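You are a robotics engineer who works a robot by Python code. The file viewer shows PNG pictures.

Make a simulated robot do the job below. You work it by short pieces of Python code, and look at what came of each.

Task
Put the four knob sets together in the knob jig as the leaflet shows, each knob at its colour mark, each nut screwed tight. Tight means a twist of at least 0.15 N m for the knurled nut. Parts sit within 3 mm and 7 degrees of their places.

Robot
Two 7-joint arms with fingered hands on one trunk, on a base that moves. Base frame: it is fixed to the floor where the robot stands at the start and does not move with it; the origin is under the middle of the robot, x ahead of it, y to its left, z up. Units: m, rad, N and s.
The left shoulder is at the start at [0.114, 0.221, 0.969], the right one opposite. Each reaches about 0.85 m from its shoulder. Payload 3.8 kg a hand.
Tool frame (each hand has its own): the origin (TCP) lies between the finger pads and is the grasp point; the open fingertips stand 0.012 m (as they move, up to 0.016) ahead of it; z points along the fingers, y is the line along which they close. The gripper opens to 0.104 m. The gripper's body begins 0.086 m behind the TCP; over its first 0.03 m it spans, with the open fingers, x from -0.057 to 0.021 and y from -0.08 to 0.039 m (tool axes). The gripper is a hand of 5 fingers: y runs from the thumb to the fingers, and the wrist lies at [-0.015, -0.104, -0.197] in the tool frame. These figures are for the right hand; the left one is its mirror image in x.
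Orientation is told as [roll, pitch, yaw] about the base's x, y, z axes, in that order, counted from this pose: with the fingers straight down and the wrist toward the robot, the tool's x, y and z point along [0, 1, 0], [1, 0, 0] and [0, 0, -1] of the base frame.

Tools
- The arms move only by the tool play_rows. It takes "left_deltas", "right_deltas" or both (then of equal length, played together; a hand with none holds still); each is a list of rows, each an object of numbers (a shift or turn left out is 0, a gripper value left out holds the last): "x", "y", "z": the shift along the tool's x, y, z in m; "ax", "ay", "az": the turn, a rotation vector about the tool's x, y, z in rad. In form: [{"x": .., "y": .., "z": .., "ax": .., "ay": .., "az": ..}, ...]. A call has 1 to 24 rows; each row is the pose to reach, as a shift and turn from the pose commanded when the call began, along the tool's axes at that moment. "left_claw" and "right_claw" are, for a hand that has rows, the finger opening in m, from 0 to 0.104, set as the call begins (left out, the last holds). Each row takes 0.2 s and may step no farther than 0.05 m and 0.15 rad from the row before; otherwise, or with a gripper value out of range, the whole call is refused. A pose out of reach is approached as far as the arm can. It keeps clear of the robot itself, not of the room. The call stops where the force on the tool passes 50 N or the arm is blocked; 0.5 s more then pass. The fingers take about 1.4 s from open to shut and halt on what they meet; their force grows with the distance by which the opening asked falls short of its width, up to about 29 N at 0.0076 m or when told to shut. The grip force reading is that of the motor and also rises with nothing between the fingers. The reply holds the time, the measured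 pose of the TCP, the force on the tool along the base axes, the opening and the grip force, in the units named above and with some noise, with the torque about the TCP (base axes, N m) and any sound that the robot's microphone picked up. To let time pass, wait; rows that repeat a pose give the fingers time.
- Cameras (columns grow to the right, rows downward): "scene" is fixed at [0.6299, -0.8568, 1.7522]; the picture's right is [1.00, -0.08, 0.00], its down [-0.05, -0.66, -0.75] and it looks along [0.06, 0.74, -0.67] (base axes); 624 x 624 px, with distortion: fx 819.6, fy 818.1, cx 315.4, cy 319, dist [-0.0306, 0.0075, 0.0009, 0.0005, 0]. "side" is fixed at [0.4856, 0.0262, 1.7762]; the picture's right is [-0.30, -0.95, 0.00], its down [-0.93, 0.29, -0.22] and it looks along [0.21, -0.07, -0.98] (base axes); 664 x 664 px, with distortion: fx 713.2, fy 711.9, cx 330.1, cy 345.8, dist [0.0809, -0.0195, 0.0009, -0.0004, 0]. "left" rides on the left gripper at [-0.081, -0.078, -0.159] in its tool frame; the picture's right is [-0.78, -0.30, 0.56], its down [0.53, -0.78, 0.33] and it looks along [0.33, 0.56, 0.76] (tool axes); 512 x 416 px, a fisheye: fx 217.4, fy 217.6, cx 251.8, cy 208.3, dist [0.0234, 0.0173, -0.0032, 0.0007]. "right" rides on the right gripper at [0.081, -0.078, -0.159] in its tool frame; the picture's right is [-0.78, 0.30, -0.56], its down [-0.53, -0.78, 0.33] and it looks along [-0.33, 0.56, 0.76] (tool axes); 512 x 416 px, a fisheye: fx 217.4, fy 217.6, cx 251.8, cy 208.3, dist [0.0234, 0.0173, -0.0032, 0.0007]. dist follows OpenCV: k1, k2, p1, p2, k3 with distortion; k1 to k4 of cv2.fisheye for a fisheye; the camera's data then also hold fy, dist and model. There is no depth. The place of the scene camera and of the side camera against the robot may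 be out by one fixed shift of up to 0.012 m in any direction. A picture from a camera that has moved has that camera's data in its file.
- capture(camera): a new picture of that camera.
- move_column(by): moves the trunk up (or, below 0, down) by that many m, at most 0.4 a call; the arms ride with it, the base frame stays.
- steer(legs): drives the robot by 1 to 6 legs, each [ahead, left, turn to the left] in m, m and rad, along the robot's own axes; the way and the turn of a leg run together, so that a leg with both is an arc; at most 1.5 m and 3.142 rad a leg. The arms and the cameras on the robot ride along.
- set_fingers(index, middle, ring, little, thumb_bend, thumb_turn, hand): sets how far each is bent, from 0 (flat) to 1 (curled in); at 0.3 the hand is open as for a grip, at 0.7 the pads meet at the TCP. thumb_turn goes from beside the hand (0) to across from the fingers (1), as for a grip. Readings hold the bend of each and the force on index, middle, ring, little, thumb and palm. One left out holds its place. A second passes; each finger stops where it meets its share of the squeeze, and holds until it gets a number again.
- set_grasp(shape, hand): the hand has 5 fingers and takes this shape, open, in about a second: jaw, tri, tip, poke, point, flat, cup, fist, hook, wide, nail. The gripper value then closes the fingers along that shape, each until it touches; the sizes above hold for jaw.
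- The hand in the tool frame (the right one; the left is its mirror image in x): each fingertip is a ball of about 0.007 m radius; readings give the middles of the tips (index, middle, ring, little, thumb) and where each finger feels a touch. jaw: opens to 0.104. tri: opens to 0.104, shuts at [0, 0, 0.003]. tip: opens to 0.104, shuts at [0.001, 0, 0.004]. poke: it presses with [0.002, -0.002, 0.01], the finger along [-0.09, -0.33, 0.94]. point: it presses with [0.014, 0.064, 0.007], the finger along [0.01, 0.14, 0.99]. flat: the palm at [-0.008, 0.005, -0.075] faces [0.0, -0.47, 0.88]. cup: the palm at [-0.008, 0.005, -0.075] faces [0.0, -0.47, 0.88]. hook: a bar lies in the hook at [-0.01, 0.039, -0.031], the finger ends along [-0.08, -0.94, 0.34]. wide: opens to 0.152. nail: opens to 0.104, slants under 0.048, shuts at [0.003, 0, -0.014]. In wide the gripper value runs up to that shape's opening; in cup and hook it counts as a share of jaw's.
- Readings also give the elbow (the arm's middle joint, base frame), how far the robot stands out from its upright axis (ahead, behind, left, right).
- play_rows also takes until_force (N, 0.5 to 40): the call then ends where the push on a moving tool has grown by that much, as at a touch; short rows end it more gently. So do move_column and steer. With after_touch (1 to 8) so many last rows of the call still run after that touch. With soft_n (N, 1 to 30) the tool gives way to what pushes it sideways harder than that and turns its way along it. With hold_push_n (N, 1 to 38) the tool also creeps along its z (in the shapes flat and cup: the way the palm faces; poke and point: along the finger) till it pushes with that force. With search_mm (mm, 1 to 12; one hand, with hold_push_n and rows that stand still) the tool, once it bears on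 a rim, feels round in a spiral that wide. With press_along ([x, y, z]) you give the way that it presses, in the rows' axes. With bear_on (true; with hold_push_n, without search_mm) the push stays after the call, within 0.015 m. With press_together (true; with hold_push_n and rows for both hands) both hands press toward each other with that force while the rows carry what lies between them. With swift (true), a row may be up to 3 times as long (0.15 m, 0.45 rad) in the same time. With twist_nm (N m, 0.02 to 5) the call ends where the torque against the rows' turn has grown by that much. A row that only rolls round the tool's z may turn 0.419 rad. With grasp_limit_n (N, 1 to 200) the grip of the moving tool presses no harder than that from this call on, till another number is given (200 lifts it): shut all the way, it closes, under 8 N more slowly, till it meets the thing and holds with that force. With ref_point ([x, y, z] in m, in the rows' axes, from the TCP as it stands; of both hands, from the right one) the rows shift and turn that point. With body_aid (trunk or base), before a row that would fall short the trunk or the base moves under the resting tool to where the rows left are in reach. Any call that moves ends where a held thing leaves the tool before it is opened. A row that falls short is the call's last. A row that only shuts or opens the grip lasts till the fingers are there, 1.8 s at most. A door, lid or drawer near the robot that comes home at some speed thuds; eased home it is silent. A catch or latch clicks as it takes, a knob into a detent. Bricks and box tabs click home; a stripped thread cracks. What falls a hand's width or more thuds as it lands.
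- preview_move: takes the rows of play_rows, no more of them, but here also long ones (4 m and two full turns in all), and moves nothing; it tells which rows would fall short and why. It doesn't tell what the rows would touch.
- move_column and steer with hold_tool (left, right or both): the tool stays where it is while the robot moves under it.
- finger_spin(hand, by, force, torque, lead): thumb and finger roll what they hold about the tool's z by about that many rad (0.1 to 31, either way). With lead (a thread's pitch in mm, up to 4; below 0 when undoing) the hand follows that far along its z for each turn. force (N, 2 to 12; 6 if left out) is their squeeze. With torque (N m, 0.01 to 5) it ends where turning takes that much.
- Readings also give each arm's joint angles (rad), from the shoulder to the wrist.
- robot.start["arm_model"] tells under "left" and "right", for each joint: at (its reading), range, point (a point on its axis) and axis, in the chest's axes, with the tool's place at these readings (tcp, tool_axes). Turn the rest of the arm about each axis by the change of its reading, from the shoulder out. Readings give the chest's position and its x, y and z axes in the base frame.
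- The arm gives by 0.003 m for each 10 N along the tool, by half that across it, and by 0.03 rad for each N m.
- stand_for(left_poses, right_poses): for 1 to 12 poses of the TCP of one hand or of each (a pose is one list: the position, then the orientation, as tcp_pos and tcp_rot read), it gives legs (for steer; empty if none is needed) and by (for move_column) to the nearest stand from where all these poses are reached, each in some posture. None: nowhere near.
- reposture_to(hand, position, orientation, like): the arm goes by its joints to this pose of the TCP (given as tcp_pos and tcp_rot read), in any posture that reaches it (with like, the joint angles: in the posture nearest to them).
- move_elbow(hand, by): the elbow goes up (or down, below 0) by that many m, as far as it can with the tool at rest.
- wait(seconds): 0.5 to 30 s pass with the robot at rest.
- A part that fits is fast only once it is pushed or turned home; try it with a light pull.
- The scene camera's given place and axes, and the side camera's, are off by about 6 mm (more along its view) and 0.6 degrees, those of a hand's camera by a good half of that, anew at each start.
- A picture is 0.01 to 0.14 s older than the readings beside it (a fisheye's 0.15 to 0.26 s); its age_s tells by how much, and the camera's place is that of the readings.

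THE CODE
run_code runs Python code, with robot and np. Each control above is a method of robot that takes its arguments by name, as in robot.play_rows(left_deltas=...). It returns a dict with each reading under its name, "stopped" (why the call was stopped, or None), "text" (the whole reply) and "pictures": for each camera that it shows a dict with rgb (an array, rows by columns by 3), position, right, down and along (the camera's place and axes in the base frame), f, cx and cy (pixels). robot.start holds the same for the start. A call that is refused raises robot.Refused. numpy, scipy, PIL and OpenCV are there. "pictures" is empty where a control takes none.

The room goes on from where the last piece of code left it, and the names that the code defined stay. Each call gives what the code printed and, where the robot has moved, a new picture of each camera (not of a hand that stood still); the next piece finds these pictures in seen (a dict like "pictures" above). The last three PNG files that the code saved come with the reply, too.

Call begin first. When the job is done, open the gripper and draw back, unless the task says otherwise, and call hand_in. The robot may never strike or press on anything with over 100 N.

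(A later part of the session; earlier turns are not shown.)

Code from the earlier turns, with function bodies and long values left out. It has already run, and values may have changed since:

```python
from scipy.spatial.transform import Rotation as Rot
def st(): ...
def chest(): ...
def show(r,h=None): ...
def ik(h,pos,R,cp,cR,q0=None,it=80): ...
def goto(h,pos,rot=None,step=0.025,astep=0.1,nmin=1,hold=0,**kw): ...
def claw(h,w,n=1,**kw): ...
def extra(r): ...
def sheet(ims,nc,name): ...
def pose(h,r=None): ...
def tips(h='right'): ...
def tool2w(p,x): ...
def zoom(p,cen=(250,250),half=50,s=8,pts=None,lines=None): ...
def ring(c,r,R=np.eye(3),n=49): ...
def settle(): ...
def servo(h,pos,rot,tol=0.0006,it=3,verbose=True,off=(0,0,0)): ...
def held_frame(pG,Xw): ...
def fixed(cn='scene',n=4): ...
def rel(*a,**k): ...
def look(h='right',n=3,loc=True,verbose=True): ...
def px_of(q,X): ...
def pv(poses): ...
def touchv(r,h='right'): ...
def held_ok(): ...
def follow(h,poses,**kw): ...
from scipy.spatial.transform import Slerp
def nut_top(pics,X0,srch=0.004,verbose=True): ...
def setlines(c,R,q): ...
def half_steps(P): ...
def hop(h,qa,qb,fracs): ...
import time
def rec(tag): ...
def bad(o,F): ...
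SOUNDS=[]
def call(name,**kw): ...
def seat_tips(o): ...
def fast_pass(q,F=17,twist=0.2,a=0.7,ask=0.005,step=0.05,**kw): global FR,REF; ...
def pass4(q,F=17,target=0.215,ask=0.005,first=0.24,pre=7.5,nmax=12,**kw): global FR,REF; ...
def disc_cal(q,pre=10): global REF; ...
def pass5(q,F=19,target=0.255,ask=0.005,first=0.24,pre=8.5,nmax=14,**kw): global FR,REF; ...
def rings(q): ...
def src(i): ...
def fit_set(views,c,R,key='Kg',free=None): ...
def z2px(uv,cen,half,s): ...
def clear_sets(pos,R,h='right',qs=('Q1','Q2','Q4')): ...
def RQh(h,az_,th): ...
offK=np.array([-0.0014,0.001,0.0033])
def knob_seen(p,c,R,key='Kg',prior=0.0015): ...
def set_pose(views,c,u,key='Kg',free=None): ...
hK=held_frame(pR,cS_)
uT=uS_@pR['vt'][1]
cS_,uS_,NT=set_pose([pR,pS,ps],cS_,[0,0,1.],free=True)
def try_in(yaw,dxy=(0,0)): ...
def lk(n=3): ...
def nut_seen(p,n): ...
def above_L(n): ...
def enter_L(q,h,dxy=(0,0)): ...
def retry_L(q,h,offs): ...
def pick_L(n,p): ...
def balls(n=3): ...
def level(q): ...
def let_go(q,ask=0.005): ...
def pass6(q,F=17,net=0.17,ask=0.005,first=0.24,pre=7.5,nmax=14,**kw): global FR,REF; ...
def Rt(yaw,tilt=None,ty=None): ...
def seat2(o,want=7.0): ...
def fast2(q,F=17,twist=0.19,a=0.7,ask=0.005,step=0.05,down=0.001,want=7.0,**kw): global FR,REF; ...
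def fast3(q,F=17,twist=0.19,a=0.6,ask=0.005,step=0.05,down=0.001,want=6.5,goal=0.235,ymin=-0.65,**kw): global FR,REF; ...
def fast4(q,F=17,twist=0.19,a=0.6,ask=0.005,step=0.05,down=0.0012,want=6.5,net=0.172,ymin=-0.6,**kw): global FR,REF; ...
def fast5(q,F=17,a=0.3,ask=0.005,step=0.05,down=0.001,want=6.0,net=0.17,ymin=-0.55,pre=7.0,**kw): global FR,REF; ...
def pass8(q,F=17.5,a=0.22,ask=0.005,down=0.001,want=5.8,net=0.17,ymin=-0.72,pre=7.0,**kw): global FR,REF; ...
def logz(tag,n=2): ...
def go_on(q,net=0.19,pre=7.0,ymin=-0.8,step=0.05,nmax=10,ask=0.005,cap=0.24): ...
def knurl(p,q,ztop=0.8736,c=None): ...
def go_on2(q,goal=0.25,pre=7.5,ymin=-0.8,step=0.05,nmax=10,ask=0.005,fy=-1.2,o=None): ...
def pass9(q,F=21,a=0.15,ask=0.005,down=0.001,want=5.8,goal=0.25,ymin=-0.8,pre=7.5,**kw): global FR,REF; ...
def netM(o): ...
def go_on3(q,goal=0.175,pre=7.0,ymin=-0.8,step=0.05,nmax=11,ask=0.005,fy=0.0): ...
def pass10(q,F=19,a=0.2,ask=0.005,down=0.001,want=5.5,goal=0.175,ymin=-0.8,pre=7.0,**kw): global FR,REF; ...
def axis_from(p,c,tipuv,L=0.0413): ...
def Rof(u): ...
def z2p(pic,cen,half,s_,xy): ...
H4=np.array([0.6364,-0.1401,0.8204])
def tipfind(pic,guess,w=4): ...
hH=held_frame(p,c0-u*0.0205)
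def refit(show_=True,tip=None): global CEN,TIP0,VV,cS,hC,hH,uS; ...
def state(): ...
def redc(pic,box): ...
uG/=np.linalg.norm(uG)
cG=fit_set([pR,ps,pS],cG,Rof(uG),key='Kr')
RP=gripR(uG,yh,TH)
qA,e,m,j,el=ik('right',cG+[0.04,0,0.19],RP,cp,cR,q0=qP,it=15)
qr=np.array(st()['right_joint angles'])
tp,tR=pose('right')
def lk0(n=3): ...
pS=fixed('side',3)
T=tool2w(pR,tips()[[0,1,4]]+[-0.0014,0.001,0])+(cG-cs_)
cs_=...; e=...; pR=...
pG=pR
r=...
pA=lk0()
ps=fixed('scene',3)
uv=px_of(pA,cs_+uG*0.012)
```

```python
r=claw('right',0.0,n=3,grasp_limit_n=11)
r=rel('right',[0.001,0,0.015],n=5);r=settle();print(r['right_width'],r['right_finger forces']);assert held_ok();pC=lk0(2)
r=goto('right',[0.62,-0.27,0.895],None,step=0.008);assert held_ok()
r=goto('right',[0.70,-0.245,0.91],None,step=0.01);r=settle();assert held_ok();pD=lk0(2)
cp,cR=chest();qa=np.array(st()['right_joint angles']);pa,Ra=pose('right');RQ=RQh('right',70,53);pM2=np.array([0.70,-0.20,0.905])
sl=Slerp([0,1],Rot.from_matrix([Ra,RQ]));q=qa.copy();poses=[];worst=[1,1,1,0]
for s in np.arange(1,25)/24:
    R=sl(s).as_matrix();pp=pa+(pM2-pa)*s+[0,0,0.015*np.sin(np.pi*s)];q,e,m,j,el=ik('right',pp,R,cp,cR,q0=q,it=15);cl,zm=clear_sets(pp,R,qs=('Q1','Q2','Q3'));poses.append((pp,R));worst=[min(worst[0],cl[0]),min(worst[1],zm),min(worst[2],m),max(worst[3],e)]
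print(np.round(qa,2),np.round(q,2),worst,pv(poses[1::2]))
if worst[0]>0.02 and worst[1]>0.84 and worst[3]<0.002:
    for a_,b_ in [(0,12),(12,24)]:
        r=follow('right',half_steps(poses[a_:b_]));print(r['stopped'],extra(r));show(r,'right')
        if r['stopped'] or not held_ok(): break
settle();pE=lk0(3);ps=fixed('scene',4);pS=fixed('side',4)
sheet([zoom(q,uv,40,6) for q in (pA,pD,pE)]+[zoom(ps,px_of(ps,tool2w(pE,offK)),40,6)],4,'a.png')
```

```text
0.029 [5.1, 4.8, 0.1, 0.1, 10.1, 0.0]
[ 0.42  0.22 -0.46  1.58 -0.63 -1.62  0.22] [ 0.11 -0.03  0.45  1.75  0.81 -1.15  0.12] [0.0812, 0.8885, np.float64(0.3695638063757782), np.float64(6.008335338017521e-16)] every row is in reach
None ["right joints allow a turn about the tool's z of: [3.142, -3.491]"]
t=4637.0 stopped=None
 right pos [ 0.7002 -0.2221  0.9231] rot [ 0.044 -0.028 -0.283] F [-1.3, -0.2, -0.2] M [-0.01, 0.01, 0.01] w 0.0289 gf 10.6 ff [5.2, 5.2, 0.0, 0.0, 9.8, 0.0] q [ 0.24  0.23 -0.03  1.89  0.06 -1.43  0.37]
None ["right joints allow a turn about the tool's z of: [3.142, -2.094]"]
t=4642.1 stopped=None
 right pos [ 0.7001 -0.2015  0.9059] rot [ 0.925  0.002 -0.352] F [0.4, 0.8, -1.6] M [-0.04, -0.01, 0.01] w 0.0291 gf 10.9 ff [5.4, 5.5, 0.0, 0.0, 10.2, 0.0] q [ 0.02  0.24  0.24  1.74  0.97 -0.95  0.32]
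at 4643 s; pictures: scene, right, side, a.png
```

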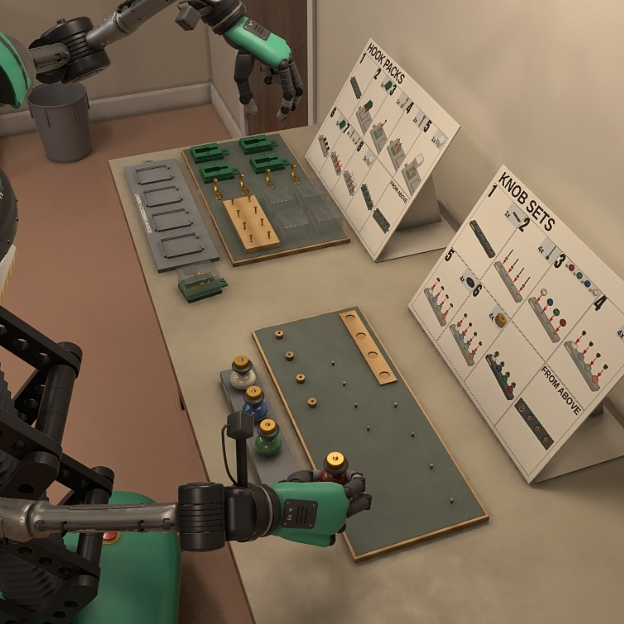

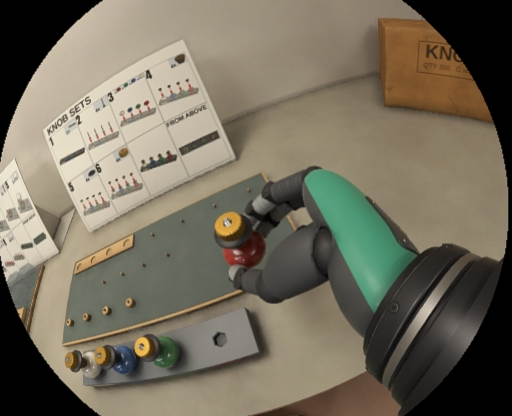

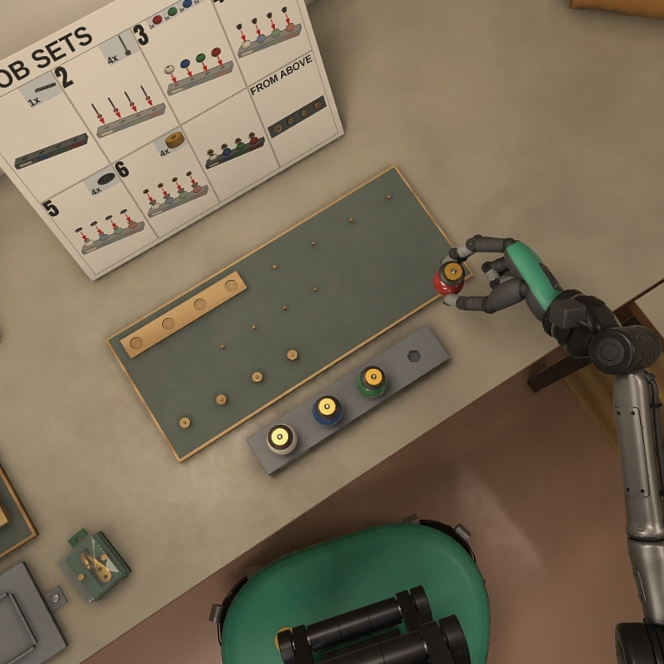

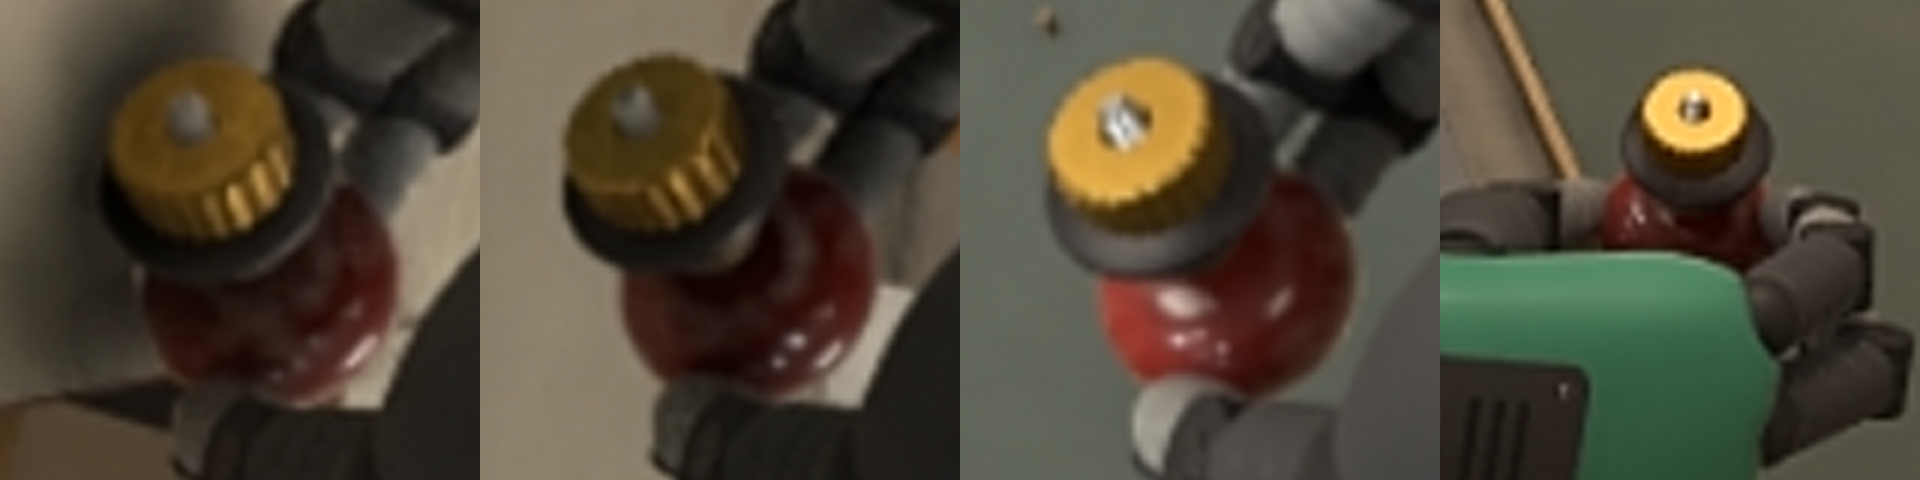

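```python
def measure(c,u):
    global hK,uT,hH,cS_,uS_
    settle();pR=look(n=3,verbose=False);ps=fixed('scene',3);pS=fixed('side',3)
    if c is None: c=tool2w(pR,hK);u=pR['vt'][1]@uT
    cS_,uS_,NT=set_pose([pR,pS,ps],c,u,key='Kr',free=True)
    hK=held_frame(pR,cS_);uT=uS_@pR['vt'][1];hH=held_frame(pR,cS_-uS_*0.0212);print('  feat',pR['nfeat'],'head',np.round((cS_-uS_*0.0212-H4)*1e3,1),'hK',np.round(hK*1e3,1),'uT',np.round(uT,3));return pR,ps,pS
pR,ps,pS=measure(tool2w(pE,offK),[0,-0.03,1])
assert uS_[2]>0.96
RS=Rof(uS_).T@pR['vt'][1];print(clear_sets(H4+[0,0,-0.006]-RS@hH,RS,qs=('Q1','Q2','Q3')),pv([(H4+[0,0,z]-RS@hH,RS) for z in (0.04,0.012,-0.006)]))
r=goto('right',H4+[0,0,0.04]-RS@hH,RS,step=0.012,astep=0.04);assert held_ok()
r=goto('right',H4+[0,0,0.012]-RS@hH,RS,step=0.006,until_force=3);assert held_ok()
pR,ps,pS=measure(None,None)
sheet([zoom(q,px_of(q,cS_+[0,0,0.01]),40,8,lines=setlines(cS_,Rof(uS_),q)+[(ring(H4,.0075,np.eye(3)),(0,255,0))]) for q in (pR,ps,pS)],3,'a.png')
```

```text
knob [ 0.7022 -0.1978  0.9044] grow [-0.81 -0.73] [19, 32]
  nut top [ 0.702  -0.1974  0.9431] [('right', [-0.45, -0.36], 10.8, np.float64(6.9)), ('side', [0.3, -0.09], 10.8, np.float64(6.5)), ('scene', [-0.04, 0.41], 10.6, np.float64(8.1))]
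  knob [ 0.7022 -0.1978  0.9043] grow [-0.87 -0.72] [24, 32]
  axis [-0.007  0.011  1.   ] len 0.0388 lean 0.7 deg
  feat (2, 73) head [ 66.  -57.9  62.7] hK [0.  1.  2.9] uT [ 0.803 -0.01  -0.596]
((0.0294, 'Q3', 2), 0.8205) every row is in reach
  knob [ 0.6365 -0.1376  0.8535] grow [-0.91 -0.79] [21, 31]
  nut top [ 0.6364 -0.1376  0.8925] [('right', [-0.59, -0.0], 10.6, np.float64(7.2)), ('side', [0.48, -0.27], 10.5, np.float64(7.1)), ('scene', [-0.08, 0.34], 10.5, np.float64(7.7))]
  knob [ 0.6365 -0.1377  0.8536] grow [-0.85 -0.76] [20, 32]
  axis [-0.002  0.002  1.   ] len 0.0389 lean 0.2 deg
  feat (0, 73) head [ 0.2  2.4 12. ] hK [0.1 1.3 2.5] uT [ 0.807 -0.004 -0.591]
at 4647 s; pictures: scene, right, side, a.png
```

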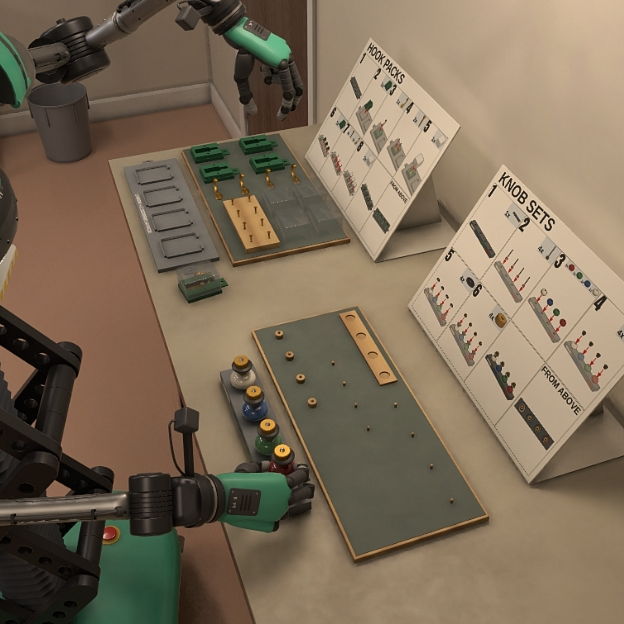

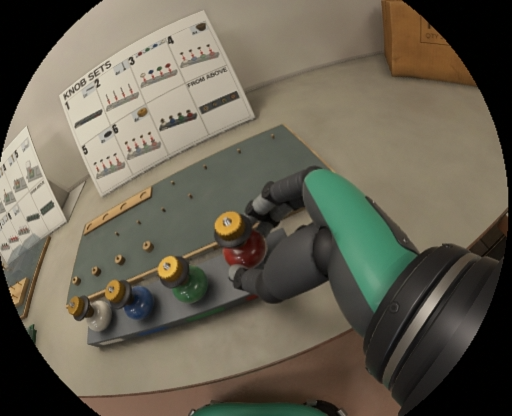

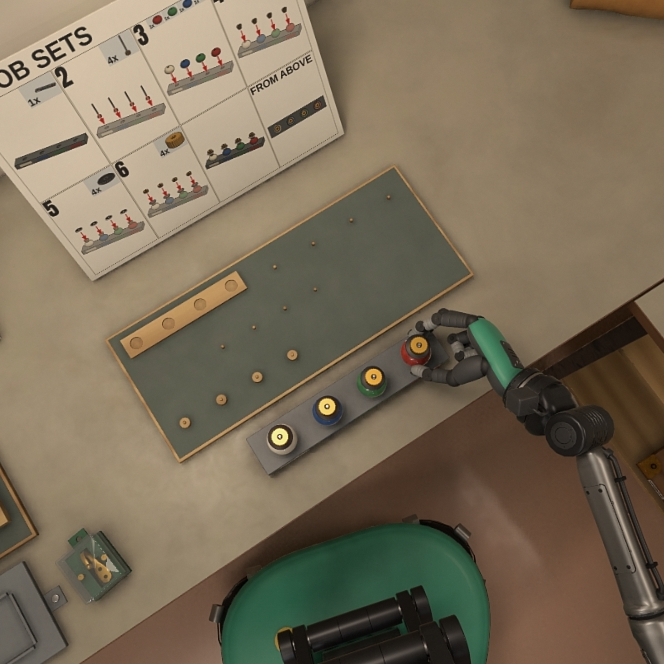

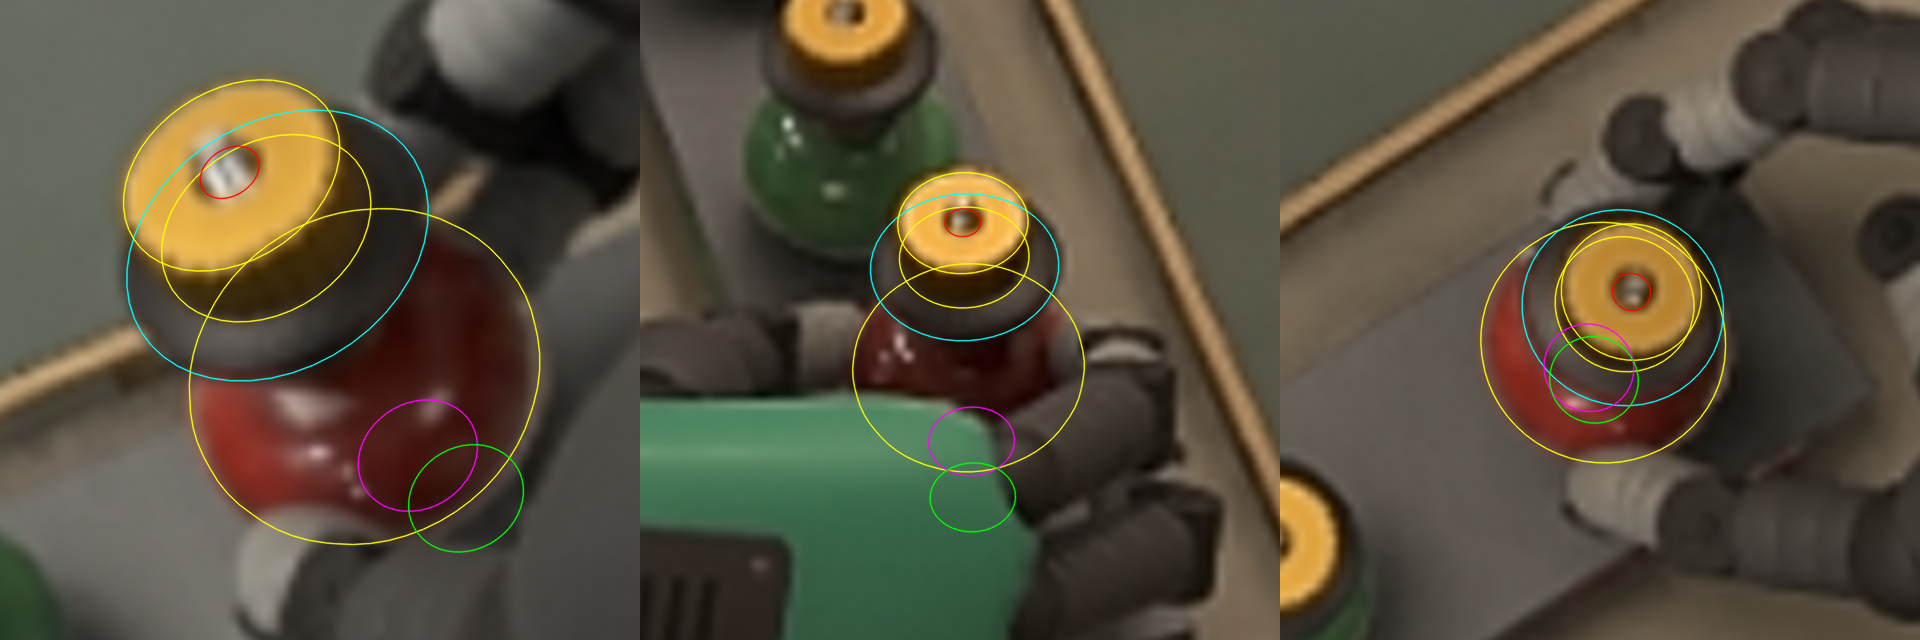

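```python
def Rz(a): return Rot.from_rotvec([0,0,a]).as_matrix()
RS0=Rof(uS_).T@pR['vt'][1]
print(pv([(H4+[0,0,0.001]-Rz(a)@RS0@hH,Rz(a)@RS0) for a in (0.25,0.5,0.2,-0.2,-0.6)]),[clear_sets(H4+[0,0,-0.005]-Rz(a)@RS0@hH,Rz(a)@RS0,qs=('Q1','Q2','Q3')) for a in (0.5,-0.6)])
R1=Rz(0.5)@RS0
goto('right',H4+[0,0,0.007]-R1@hH,R1,step=0.006,astep=0.08)
p=servo('right',H4+[0,0,0.0022],R1,off=hH,tol=0.0005,it=3)
r=rel('right',[0,0,-0.009],n=11,until_force=1.8);s=settle();p=look(n=2,verbose=False);b=tool2w(p,hH);print('stop',bool(r['stopped']),'head',np.round((b-H4)*1e3,1),s['right_force'],s['right_finger forces'],p['nfeat']);assert held_ok()
```

```text
every row is in reach [((0.0448, 'Q3', 0), 0.8213), ((0.0108, 'Q3', 2), 0.8213)]
 servo err [ 2.4  -0.61 -5.34] [ 4.2 -3.3 -2. ]
 servo err [0.24 0.51 0.55] [ 4.1 -3.2 -1.7]
 servo err [-0.13 -0.69  0.4 ] [ 4.1 -2.7 -1.3]
 servo err [-0.17  0.31 -0.1 ] [ 4.2 -3.2 -1.5]
stop True head [ 1.  -0.1 -3.6] [0.1, 0.3, -1.3] [6.3, 6.5, 0.1, 0.1, 10.2, 0.0] (0, 61)
at 4656 s; pictures: scene, right, side
```

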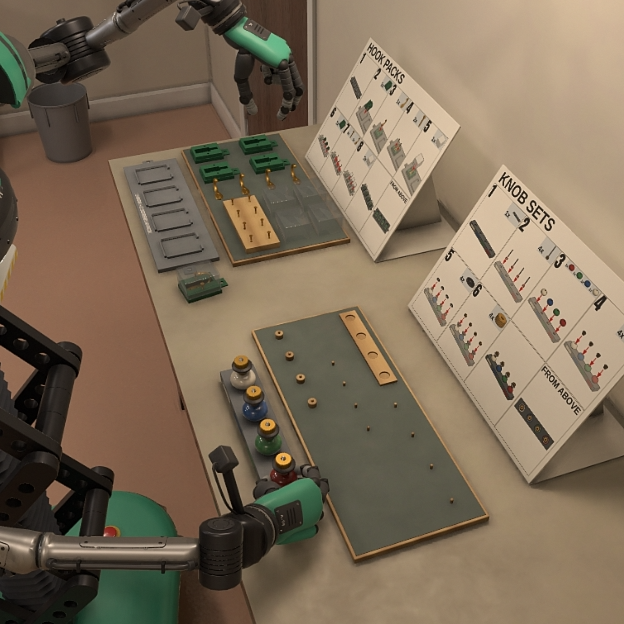

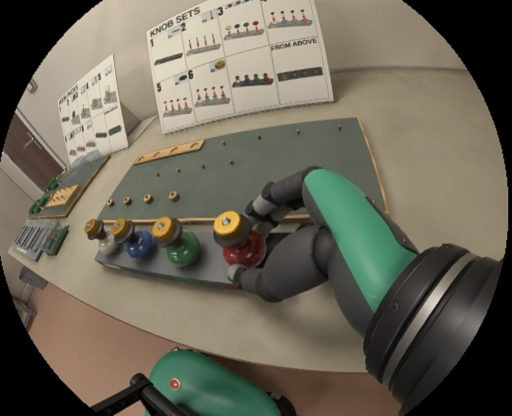

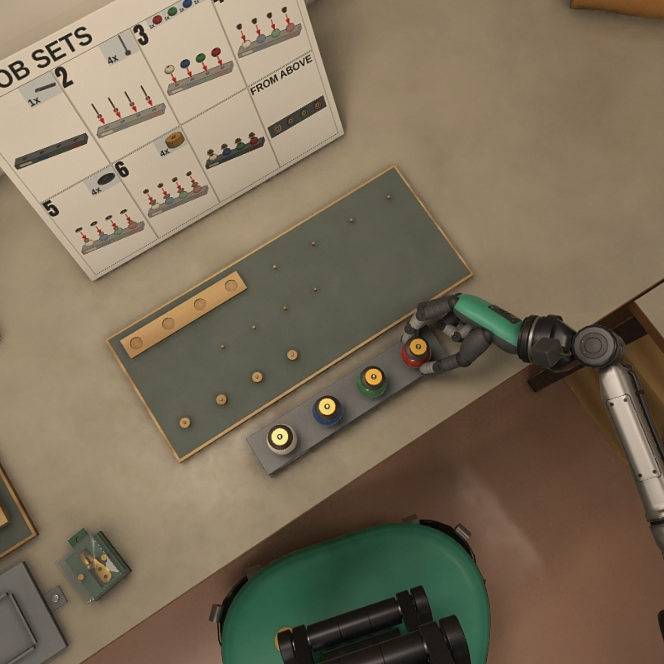

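```python
try:
    print(measure(None,None))
except Exception as e:
    print('err',e)
import inspect
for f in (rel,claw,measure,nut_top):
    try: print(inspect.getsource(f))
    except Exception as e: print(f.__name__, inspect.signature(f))
```

```text
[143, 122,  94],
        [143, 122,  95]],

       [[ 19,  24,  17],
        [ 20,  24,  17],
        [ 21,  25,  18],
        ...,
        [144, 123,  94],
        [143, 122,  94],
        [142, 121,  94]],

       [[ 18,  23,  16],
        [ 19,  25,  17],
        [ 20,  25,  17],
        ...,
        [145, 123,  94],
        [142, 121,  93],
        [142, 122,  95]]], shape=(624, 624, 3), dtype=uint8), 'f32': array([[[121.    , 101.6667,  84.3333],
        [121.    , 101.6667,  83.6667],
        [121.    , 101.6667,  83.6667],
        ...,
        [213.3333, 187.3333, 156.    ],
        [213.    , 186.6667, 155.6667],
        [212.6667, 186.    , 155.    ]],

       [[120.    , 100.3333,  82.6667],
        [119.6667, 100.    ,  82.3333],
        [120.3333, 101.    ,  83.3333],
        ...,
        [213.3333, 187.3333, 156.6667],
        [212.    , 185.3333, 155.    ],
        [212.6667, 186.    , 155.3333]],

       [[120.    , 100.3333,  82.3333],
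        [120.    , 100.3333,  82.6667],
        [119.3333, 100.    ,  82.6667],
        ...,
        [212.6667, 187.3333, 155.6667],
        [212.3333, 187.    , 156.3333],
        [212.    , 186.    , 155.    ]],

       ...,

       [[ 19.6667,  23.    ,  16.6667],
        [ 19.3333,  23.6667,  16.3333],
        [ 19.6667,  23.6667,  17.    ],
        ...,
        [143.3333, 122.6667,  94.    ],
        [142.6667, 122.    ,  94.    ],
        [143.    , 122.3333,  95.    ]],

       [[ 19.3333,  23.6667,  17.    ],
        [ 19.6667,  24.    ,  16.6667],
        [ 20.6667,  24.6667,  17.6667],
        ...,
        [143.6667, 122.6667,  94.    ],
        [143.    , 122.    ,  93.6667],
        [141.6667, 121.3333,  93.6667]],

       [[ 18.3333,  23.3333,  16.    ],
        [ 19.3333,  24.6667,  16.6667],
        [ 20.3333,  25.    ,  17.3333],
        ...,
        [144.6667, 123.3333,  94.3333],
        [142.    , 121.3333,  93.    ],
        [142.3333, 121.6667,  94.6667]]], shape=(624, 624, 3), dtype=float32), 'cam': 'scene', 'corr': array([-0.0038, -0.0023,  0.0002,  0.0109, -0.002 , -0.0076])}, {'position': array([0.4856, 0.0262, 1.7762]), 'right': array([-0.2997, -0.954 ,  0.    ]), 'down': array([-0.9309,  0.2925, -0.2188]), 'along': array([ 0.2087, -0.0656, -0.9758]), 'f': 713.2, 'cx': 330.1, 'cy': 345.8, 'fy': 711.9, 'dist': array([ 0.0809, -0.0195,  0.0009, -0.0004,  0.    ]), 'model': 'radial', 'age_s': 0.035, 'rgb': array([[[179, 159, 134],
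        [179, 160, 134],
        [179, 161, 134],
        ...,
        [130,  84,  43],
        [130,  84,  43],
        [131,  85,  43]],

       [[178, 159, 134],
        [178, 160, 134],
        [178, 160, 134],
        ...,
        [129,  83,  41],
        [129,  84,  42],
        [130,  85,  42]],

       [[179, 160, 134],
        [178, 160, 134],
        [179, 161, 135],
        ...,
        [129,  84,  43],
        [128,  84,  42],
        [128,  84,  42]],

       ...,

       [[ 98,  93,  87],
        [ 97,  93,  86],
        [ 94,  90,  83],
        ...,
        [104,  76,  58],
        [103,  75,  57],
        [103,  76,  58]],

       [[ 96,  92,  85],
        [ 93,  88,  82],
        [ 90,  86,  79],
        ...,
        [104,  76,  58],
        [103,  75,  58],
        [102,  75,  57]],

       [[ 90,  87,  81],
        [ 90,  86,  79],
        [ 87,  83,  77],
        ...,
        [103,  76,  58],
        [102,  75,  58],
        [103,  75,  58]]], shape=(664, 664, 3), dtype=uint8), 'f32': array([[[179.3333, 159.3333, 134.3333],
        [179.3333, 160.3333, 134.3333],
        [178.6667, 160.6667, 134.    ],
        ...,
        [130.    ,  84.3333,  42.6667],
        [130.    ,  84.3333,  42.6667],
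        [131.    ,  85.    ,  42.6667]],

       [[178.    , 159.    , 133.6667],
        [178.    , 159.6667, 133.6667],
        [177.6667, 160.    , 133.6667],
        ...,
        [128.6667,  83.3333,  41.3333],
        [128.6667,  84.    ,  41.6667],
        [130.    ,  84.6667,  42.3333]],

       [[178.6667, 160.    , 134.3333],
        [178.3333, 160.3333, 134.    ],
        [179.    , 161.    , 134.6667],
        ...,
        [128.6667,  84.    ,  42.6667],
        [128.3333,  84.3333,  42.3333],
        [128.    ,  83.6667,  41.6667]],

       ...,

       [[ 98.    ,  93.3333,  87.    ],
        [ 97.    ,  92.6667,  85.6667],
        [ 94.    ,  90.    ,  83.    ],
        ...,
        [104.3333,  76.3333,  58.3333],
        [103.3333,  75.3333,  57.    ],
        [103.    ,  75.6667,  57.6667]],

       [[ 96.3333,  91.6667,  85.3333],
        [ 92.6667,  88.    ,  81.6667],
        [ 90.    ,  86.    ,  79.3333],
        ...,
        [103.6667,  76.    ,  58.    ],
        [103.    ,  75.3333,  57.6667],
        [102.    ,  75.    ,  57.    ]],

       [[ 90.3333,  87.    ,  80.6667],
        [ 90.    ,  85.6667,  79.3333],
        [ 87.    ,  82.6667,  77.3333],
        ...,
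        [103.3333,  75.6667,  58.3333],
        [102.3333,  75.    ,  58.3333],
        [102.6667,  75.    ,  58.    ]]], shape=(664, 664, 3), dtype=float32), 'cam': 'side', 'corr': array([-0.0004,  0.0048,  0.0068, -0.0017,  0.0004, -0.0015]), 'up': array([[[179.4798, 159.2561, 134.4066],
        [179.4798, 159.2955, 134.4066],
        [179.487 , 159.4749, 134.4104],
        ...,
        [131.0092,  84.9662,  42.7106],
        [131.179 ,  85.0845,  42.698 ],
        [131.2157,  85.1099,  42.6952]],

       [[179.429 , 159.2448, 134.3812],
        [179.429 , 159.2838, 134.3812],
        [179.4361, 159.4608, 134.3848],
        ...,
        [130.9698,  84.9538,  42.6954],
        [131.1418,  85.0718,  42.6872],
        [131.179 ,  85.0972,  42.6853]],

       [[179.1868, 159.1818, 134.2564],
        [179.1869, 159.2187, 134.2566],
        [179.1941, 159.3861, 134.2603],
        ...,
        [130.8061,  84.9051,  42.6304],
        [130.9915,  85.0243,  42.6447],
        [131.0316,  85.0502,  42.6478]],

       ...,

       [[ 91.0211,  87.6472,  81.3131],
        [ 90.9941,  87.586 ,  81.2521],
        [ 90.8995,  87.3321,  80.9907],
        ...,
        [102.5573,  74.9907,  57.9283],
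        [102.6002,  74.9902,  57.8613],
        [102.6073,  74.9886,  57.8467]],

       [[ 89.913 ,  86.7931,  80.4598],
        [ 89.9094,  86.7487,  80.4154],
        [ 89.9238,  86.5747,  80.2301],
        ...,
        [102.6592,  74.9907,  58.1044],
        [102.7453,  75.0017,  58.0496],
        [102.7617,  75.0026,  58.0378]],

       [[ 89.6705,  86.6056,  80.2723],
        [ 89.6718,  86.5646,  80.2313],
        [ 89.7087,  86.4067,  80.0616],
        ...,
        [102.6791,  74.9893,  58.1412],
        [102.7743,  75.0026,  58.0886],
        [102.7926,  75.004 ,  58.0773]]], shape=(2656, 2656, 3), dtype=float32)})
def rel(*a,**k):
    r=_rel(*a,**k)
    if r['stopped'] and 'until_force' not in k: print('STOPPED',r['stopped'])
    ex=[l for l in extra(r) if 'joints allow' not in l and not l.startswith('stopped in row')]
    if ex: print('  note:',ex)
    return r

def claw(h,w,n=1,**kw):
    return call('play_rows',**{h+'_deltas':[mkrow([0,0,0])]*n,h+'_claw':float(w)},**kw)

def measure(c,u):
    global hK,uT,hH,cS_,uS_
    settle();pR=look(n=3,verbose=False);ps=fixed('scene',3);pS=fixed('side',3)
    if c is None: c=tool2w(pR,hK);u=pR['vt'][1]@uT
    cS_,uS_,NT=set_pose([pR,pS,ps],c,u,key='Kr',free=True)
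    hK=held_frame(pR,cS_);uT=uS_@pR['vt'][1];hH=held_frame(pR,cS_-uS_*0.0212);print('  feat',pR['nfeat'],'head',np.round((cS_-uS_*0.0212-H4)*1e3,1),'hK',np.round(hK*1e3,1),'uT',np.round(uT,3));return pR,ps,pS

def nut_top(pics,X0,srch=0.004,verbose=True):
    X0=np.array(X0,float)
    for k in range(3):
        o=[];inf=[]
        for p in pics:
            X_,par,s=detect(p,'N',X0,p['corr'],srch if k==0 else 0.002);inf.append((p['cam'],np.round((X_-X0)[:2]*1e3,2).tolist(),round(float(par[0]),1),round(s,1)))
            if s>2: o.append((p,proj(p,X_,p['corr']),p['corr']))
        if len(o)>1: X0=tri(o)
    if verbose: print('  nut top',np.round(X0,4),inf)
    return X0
at 4656 s; pictures: scene, side
```

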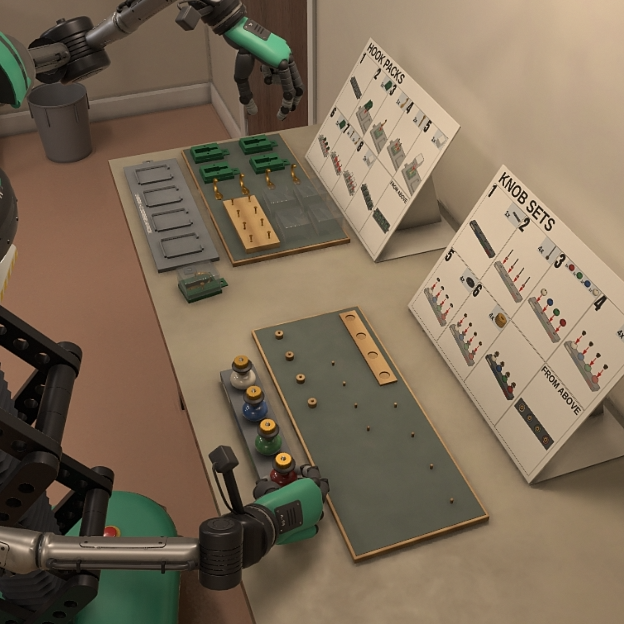

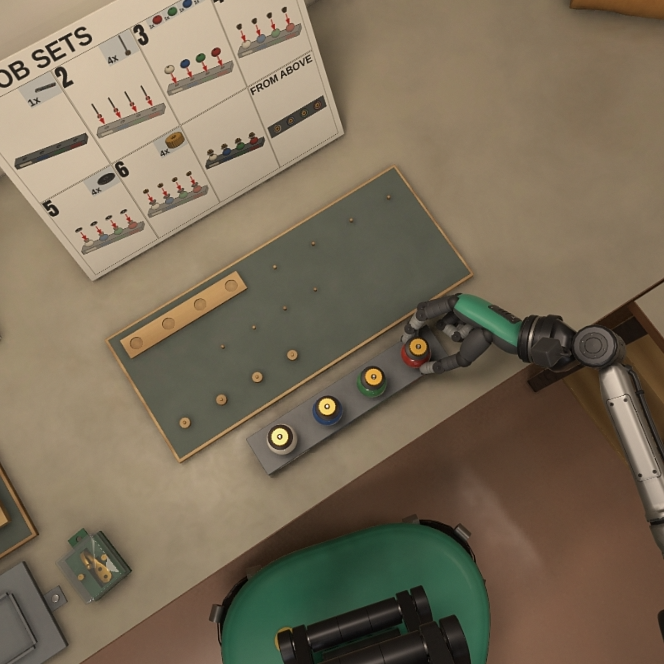

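```python
_=measure(None,None)
print('axis',np.round(uS_,3))
r=rel('right',[-0.0005,0,-0.004],n=6,until_force=2.5)
print(r['stopped']); print(r['text'][:900])
_=measure(None,None);print('axis',np.round(uS_,3),'centre',np.round(cS_,4))
```

```text
  knob [ 0.6372 -0.14    0.8381] grow [-0.92 -0.76] [20, 28]
  nut top [ 0.6376 -0.1392  0.8769] [('right', [-0.19, -0.2], 10.5, np.float64(7.6)), ('side', [0.26, -0.03], 10.6, np.float64(7.5)), ('scene', [-0.05, 0.11], 10.5, np.float64(7.6))]
  knob [ 0.6372 -0.14    0.8381] grow [-0.93 -0.75] [20, 28]
  axis [0.011 0.021 1.   ] len 0.0389 lean 1.4 deg
  feat (0, 61) head [ 0.5 -0.4 -3.5] hK [0.3 0.9 2.7] uT [ 0.816  0.006 -0.578]
axis [0.011 0.021 1.   ]
stopped in row 4 (right hand): the force on the tool changed by as much as was asked; the commanded pose now lies on the row's line, as far along as the tool got
time_s: 4658.1
left_tcp_pos: [0.641, 0.3288, 1.1601]
left_tcp_rot: [0.006, 0.005, -0.249]
left_force: [-0.3, 0.6, -0.5]
left_moment: [0.01, -0.01, -0.01]
left_width: 0.0337
left_finger_force: 0.1
left_shape: tri
left_bend: [0.57, 0.57, 0.95, 0.96, 0.57, 1.0]
left_finger forces: [0.0, 0.0, 0.1, 0.1, 0.0, 0.0]
left_fingertips: [[-0.0091, 0.0234, 0.004], [0.0077, 0.0239, 0.0044], [0.0244, -0.0066, -0.0545], [0.0355, -0.0075, -0.0618], [0.0, -0.0242, 0.0031]]
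left_joint angles: [0.806, 1.14, -0.321, 2.08, 1.234, -1.557, 0.396]
left_elbow: [0.3156, 0.5285, 1.1842]
right_tcp_pos: [0.6372, -0.1443, 0.8385]
right_tcp_rot: [0.935, 0.011, 0.152]
right_force: [0.1, 1.3, -1.7]
right_moment: [0.03, 0.03, 0.0]
right_width: 0.028
right_finger_force: 11.2
right_shape: tri
right_bend: [0.6, 0.6, 1.0, 1.0, 0.58, 1.0]
right_finger forces: [6.1, 6.8, 0.0, 0.0, 10.4, 0.0]
right_fingertips: [[0.0092, 0.0202, 
  knob [ 0.637  -0.1401  0.8366] grow [-0.89 -0.87] [23, 28]
  nut top [ 0.6372 -0.1395  0.8755] [('right', [-0.62, -0.12], 10.5, np.float64(7.3)), ('side', [0.48, -0.18], 10.6, np.float64(7.4)), ('scene', [0.07, 0.19], 10.4, np.float64(7.7))]
  knob [ 0.637  -0.1401  0.8366] grow [-0.89 -0.88] [20, 28]
  axis [0.005 0.016 1.   ] len 0.0389 lean 1.0 deg
  feat (0, 61) head [ 0.5 -0.3 -5. ] hK [-0.2  0.8  2.6] uT [ 0.813 -0.001 -0.582]
axis [0.005 0.016 1.   ] centre [ 0.637  -0.1401  0.8366]
at 4659 s; pictures: scene, side
```

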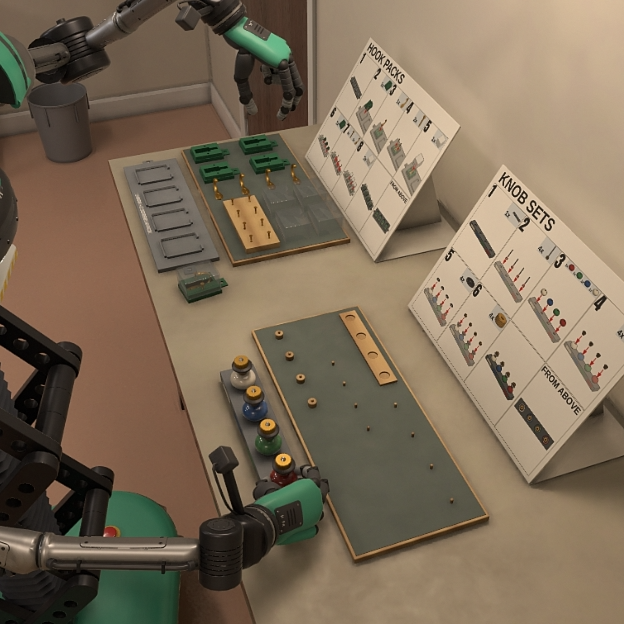

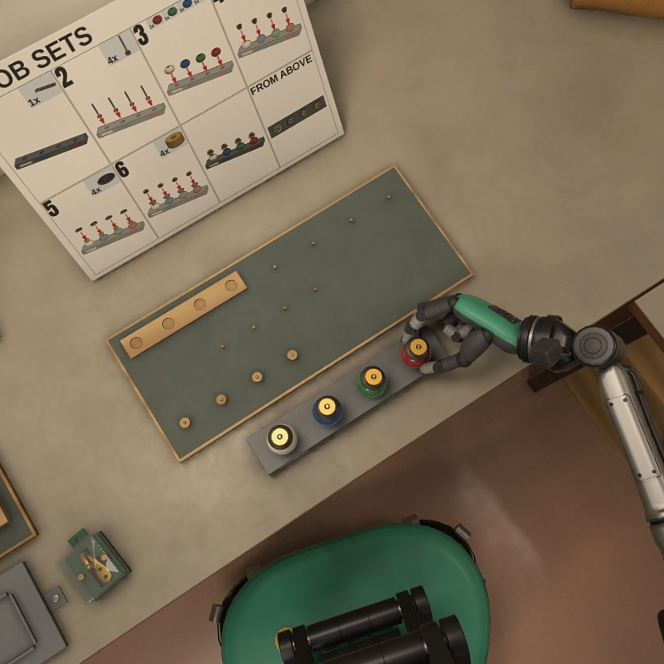

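```python
r=call('wait',seconds=0.6); print(r['right_force'],r['right_moment'])
r=rel('right',[-0.0003,0,-0.002],n=4,until_force=3.5)
print(r['stopped'],r['right_force'],r['right_finger forces'] if 'right_finger forces' in r else '')
r=call('wait',seconds=0.6); print(r['right_force'],r['right_moment'])
_=measure(None,None);print('axis',np.round(uS_,3),'centre',np.round(cS_,4))
```

```text
[-0.1, 0.3, -0.3] [-0.02, -0.01, 0.02]
stopped in row 4 (right hand): the force on the tool changed by as much as was asked; the commanded pose now lies on the row's line, as far along as the tool got [0.3, -0.5, -0.4] [6.8, 7.4, 0.0, 0.0, 9.8, 0.1]
[0.9, 1.2, -1.3] [0.01, -0.05, -0.01]
  knob [ 0.6372 -0.1403  0.837 ] grow [-0.93 -0.79] [21, 28]
  nut top [ 0.6375 -0.1402  0.8759] [('right', [-0.16, -0.1], 10.5, np.float64(7.5)), ('side', [0.27, -0.04], 10.5, np.float64(7.3)), ('scene', [-0.1, 0.2], 10.5, np.float64(7.8))]
  knob [ 0.6371 -0.1403  0.8369] grow [-0.94 -0.79] [23, 28]
  axis [0.008 0.004 1.   ] len 0.0390 lean 0.5 deg
  feat (0, 61) head [ 0.6 -0.3 -4.7] hK [0.1 0.8 2.7] uT [ 0.806  0.002 -0.592]
axis [0.008 0.004 1.   ] centre [ 0.6371 -0.1403  0.8369]
at 4662 s; pictures: scene, side
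```

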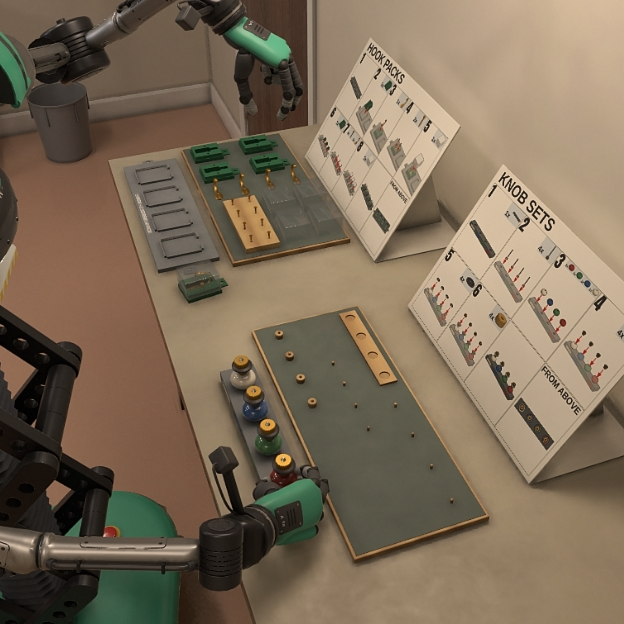

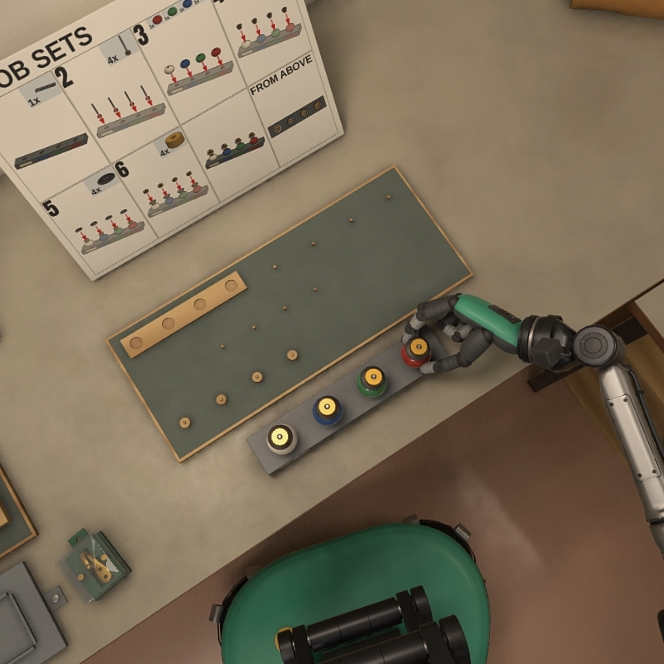

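```python
r=claw('right',0.0,n=4,grasp_limit_n=5);print(r['right_width'],r['right_finger_force'],r['right_force'])
r=claw('right',0.0,n=4,grasp_limit_n=2);print(r['right_width'],r['right_finger_force'],r['right_force'])
r=claw('right',0.056,n=4);print(r['right_width'],r['right_finger_force'],r['right_force'])
settle()
X=nut_top([fixed('side',6),fixed('scene',6)],np.r_[0.6368,-0.1403,0.8736])
print(SOUNDS)
```

```text
0.0307 5.0 [0.3, 1.2, -2.0]
0.0317 2.3 [-0.4, 0.0, 0.3]
0.0563 0.1 [-0.1, 0.1, -0.1]
  nut top [ 0.6364 -0.1401  0.8739] [('side', [0.14, 0.02], 10.5, np.float64(7.4)), ('scene', [-0.14, 0.03], 10.5, np.float64(7.6))]
[]
at 4667 s; pictures: scene, right, side
```

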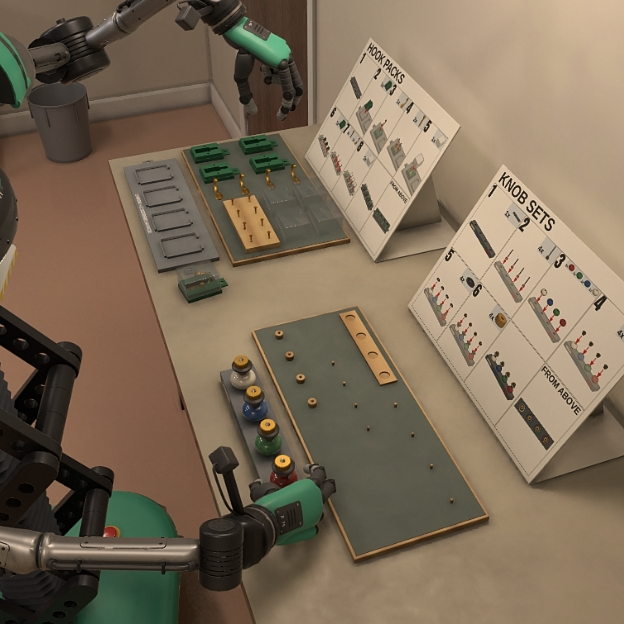

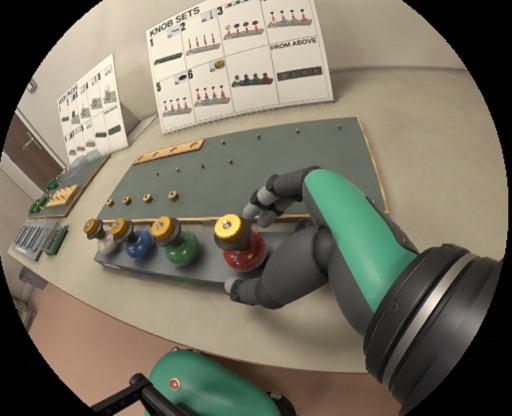

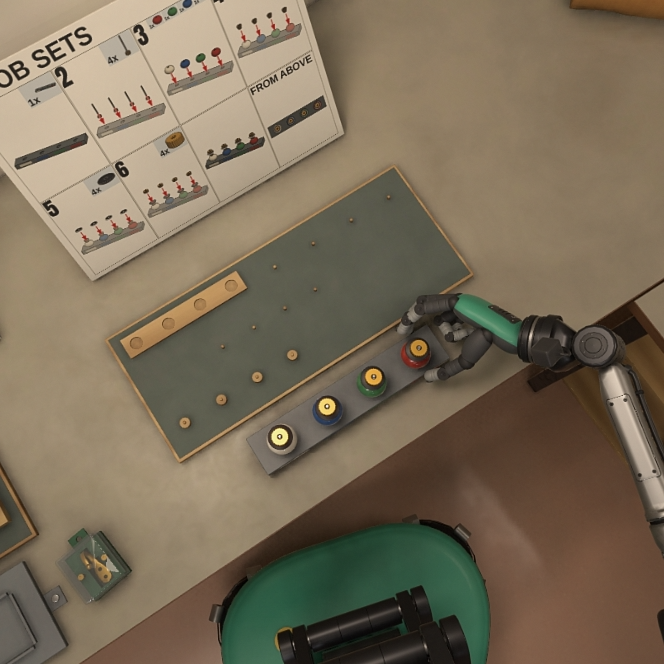

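```python
from scipy.spatial.transform import Rotation as Rot_
r=rel('right',[0,0,0.004],n=2,until_force=3);print(r['stopped'])
B=np.array([[0,1,0],[1,0,0],[0,0,-1]],float).T
Rt=Rot_.from_euler('xyz',r['right_tcp_rot']).as_matrix()@B
zt=Rt[:,2];print('tool z',np.round(zt,3))
r=rel('right',list(-zt*0.05),n=8,until_force=3);print(r['stopped'],r['right_tcp_pos'],r['right_force'])
```

```text
None
tool z [-0.127  0.795 -0.594]
None [0.6436, -0.1838, 0.8721] [0.0, 0.4, 0.5]
at 4670 s; pictures: scene, right, side
```

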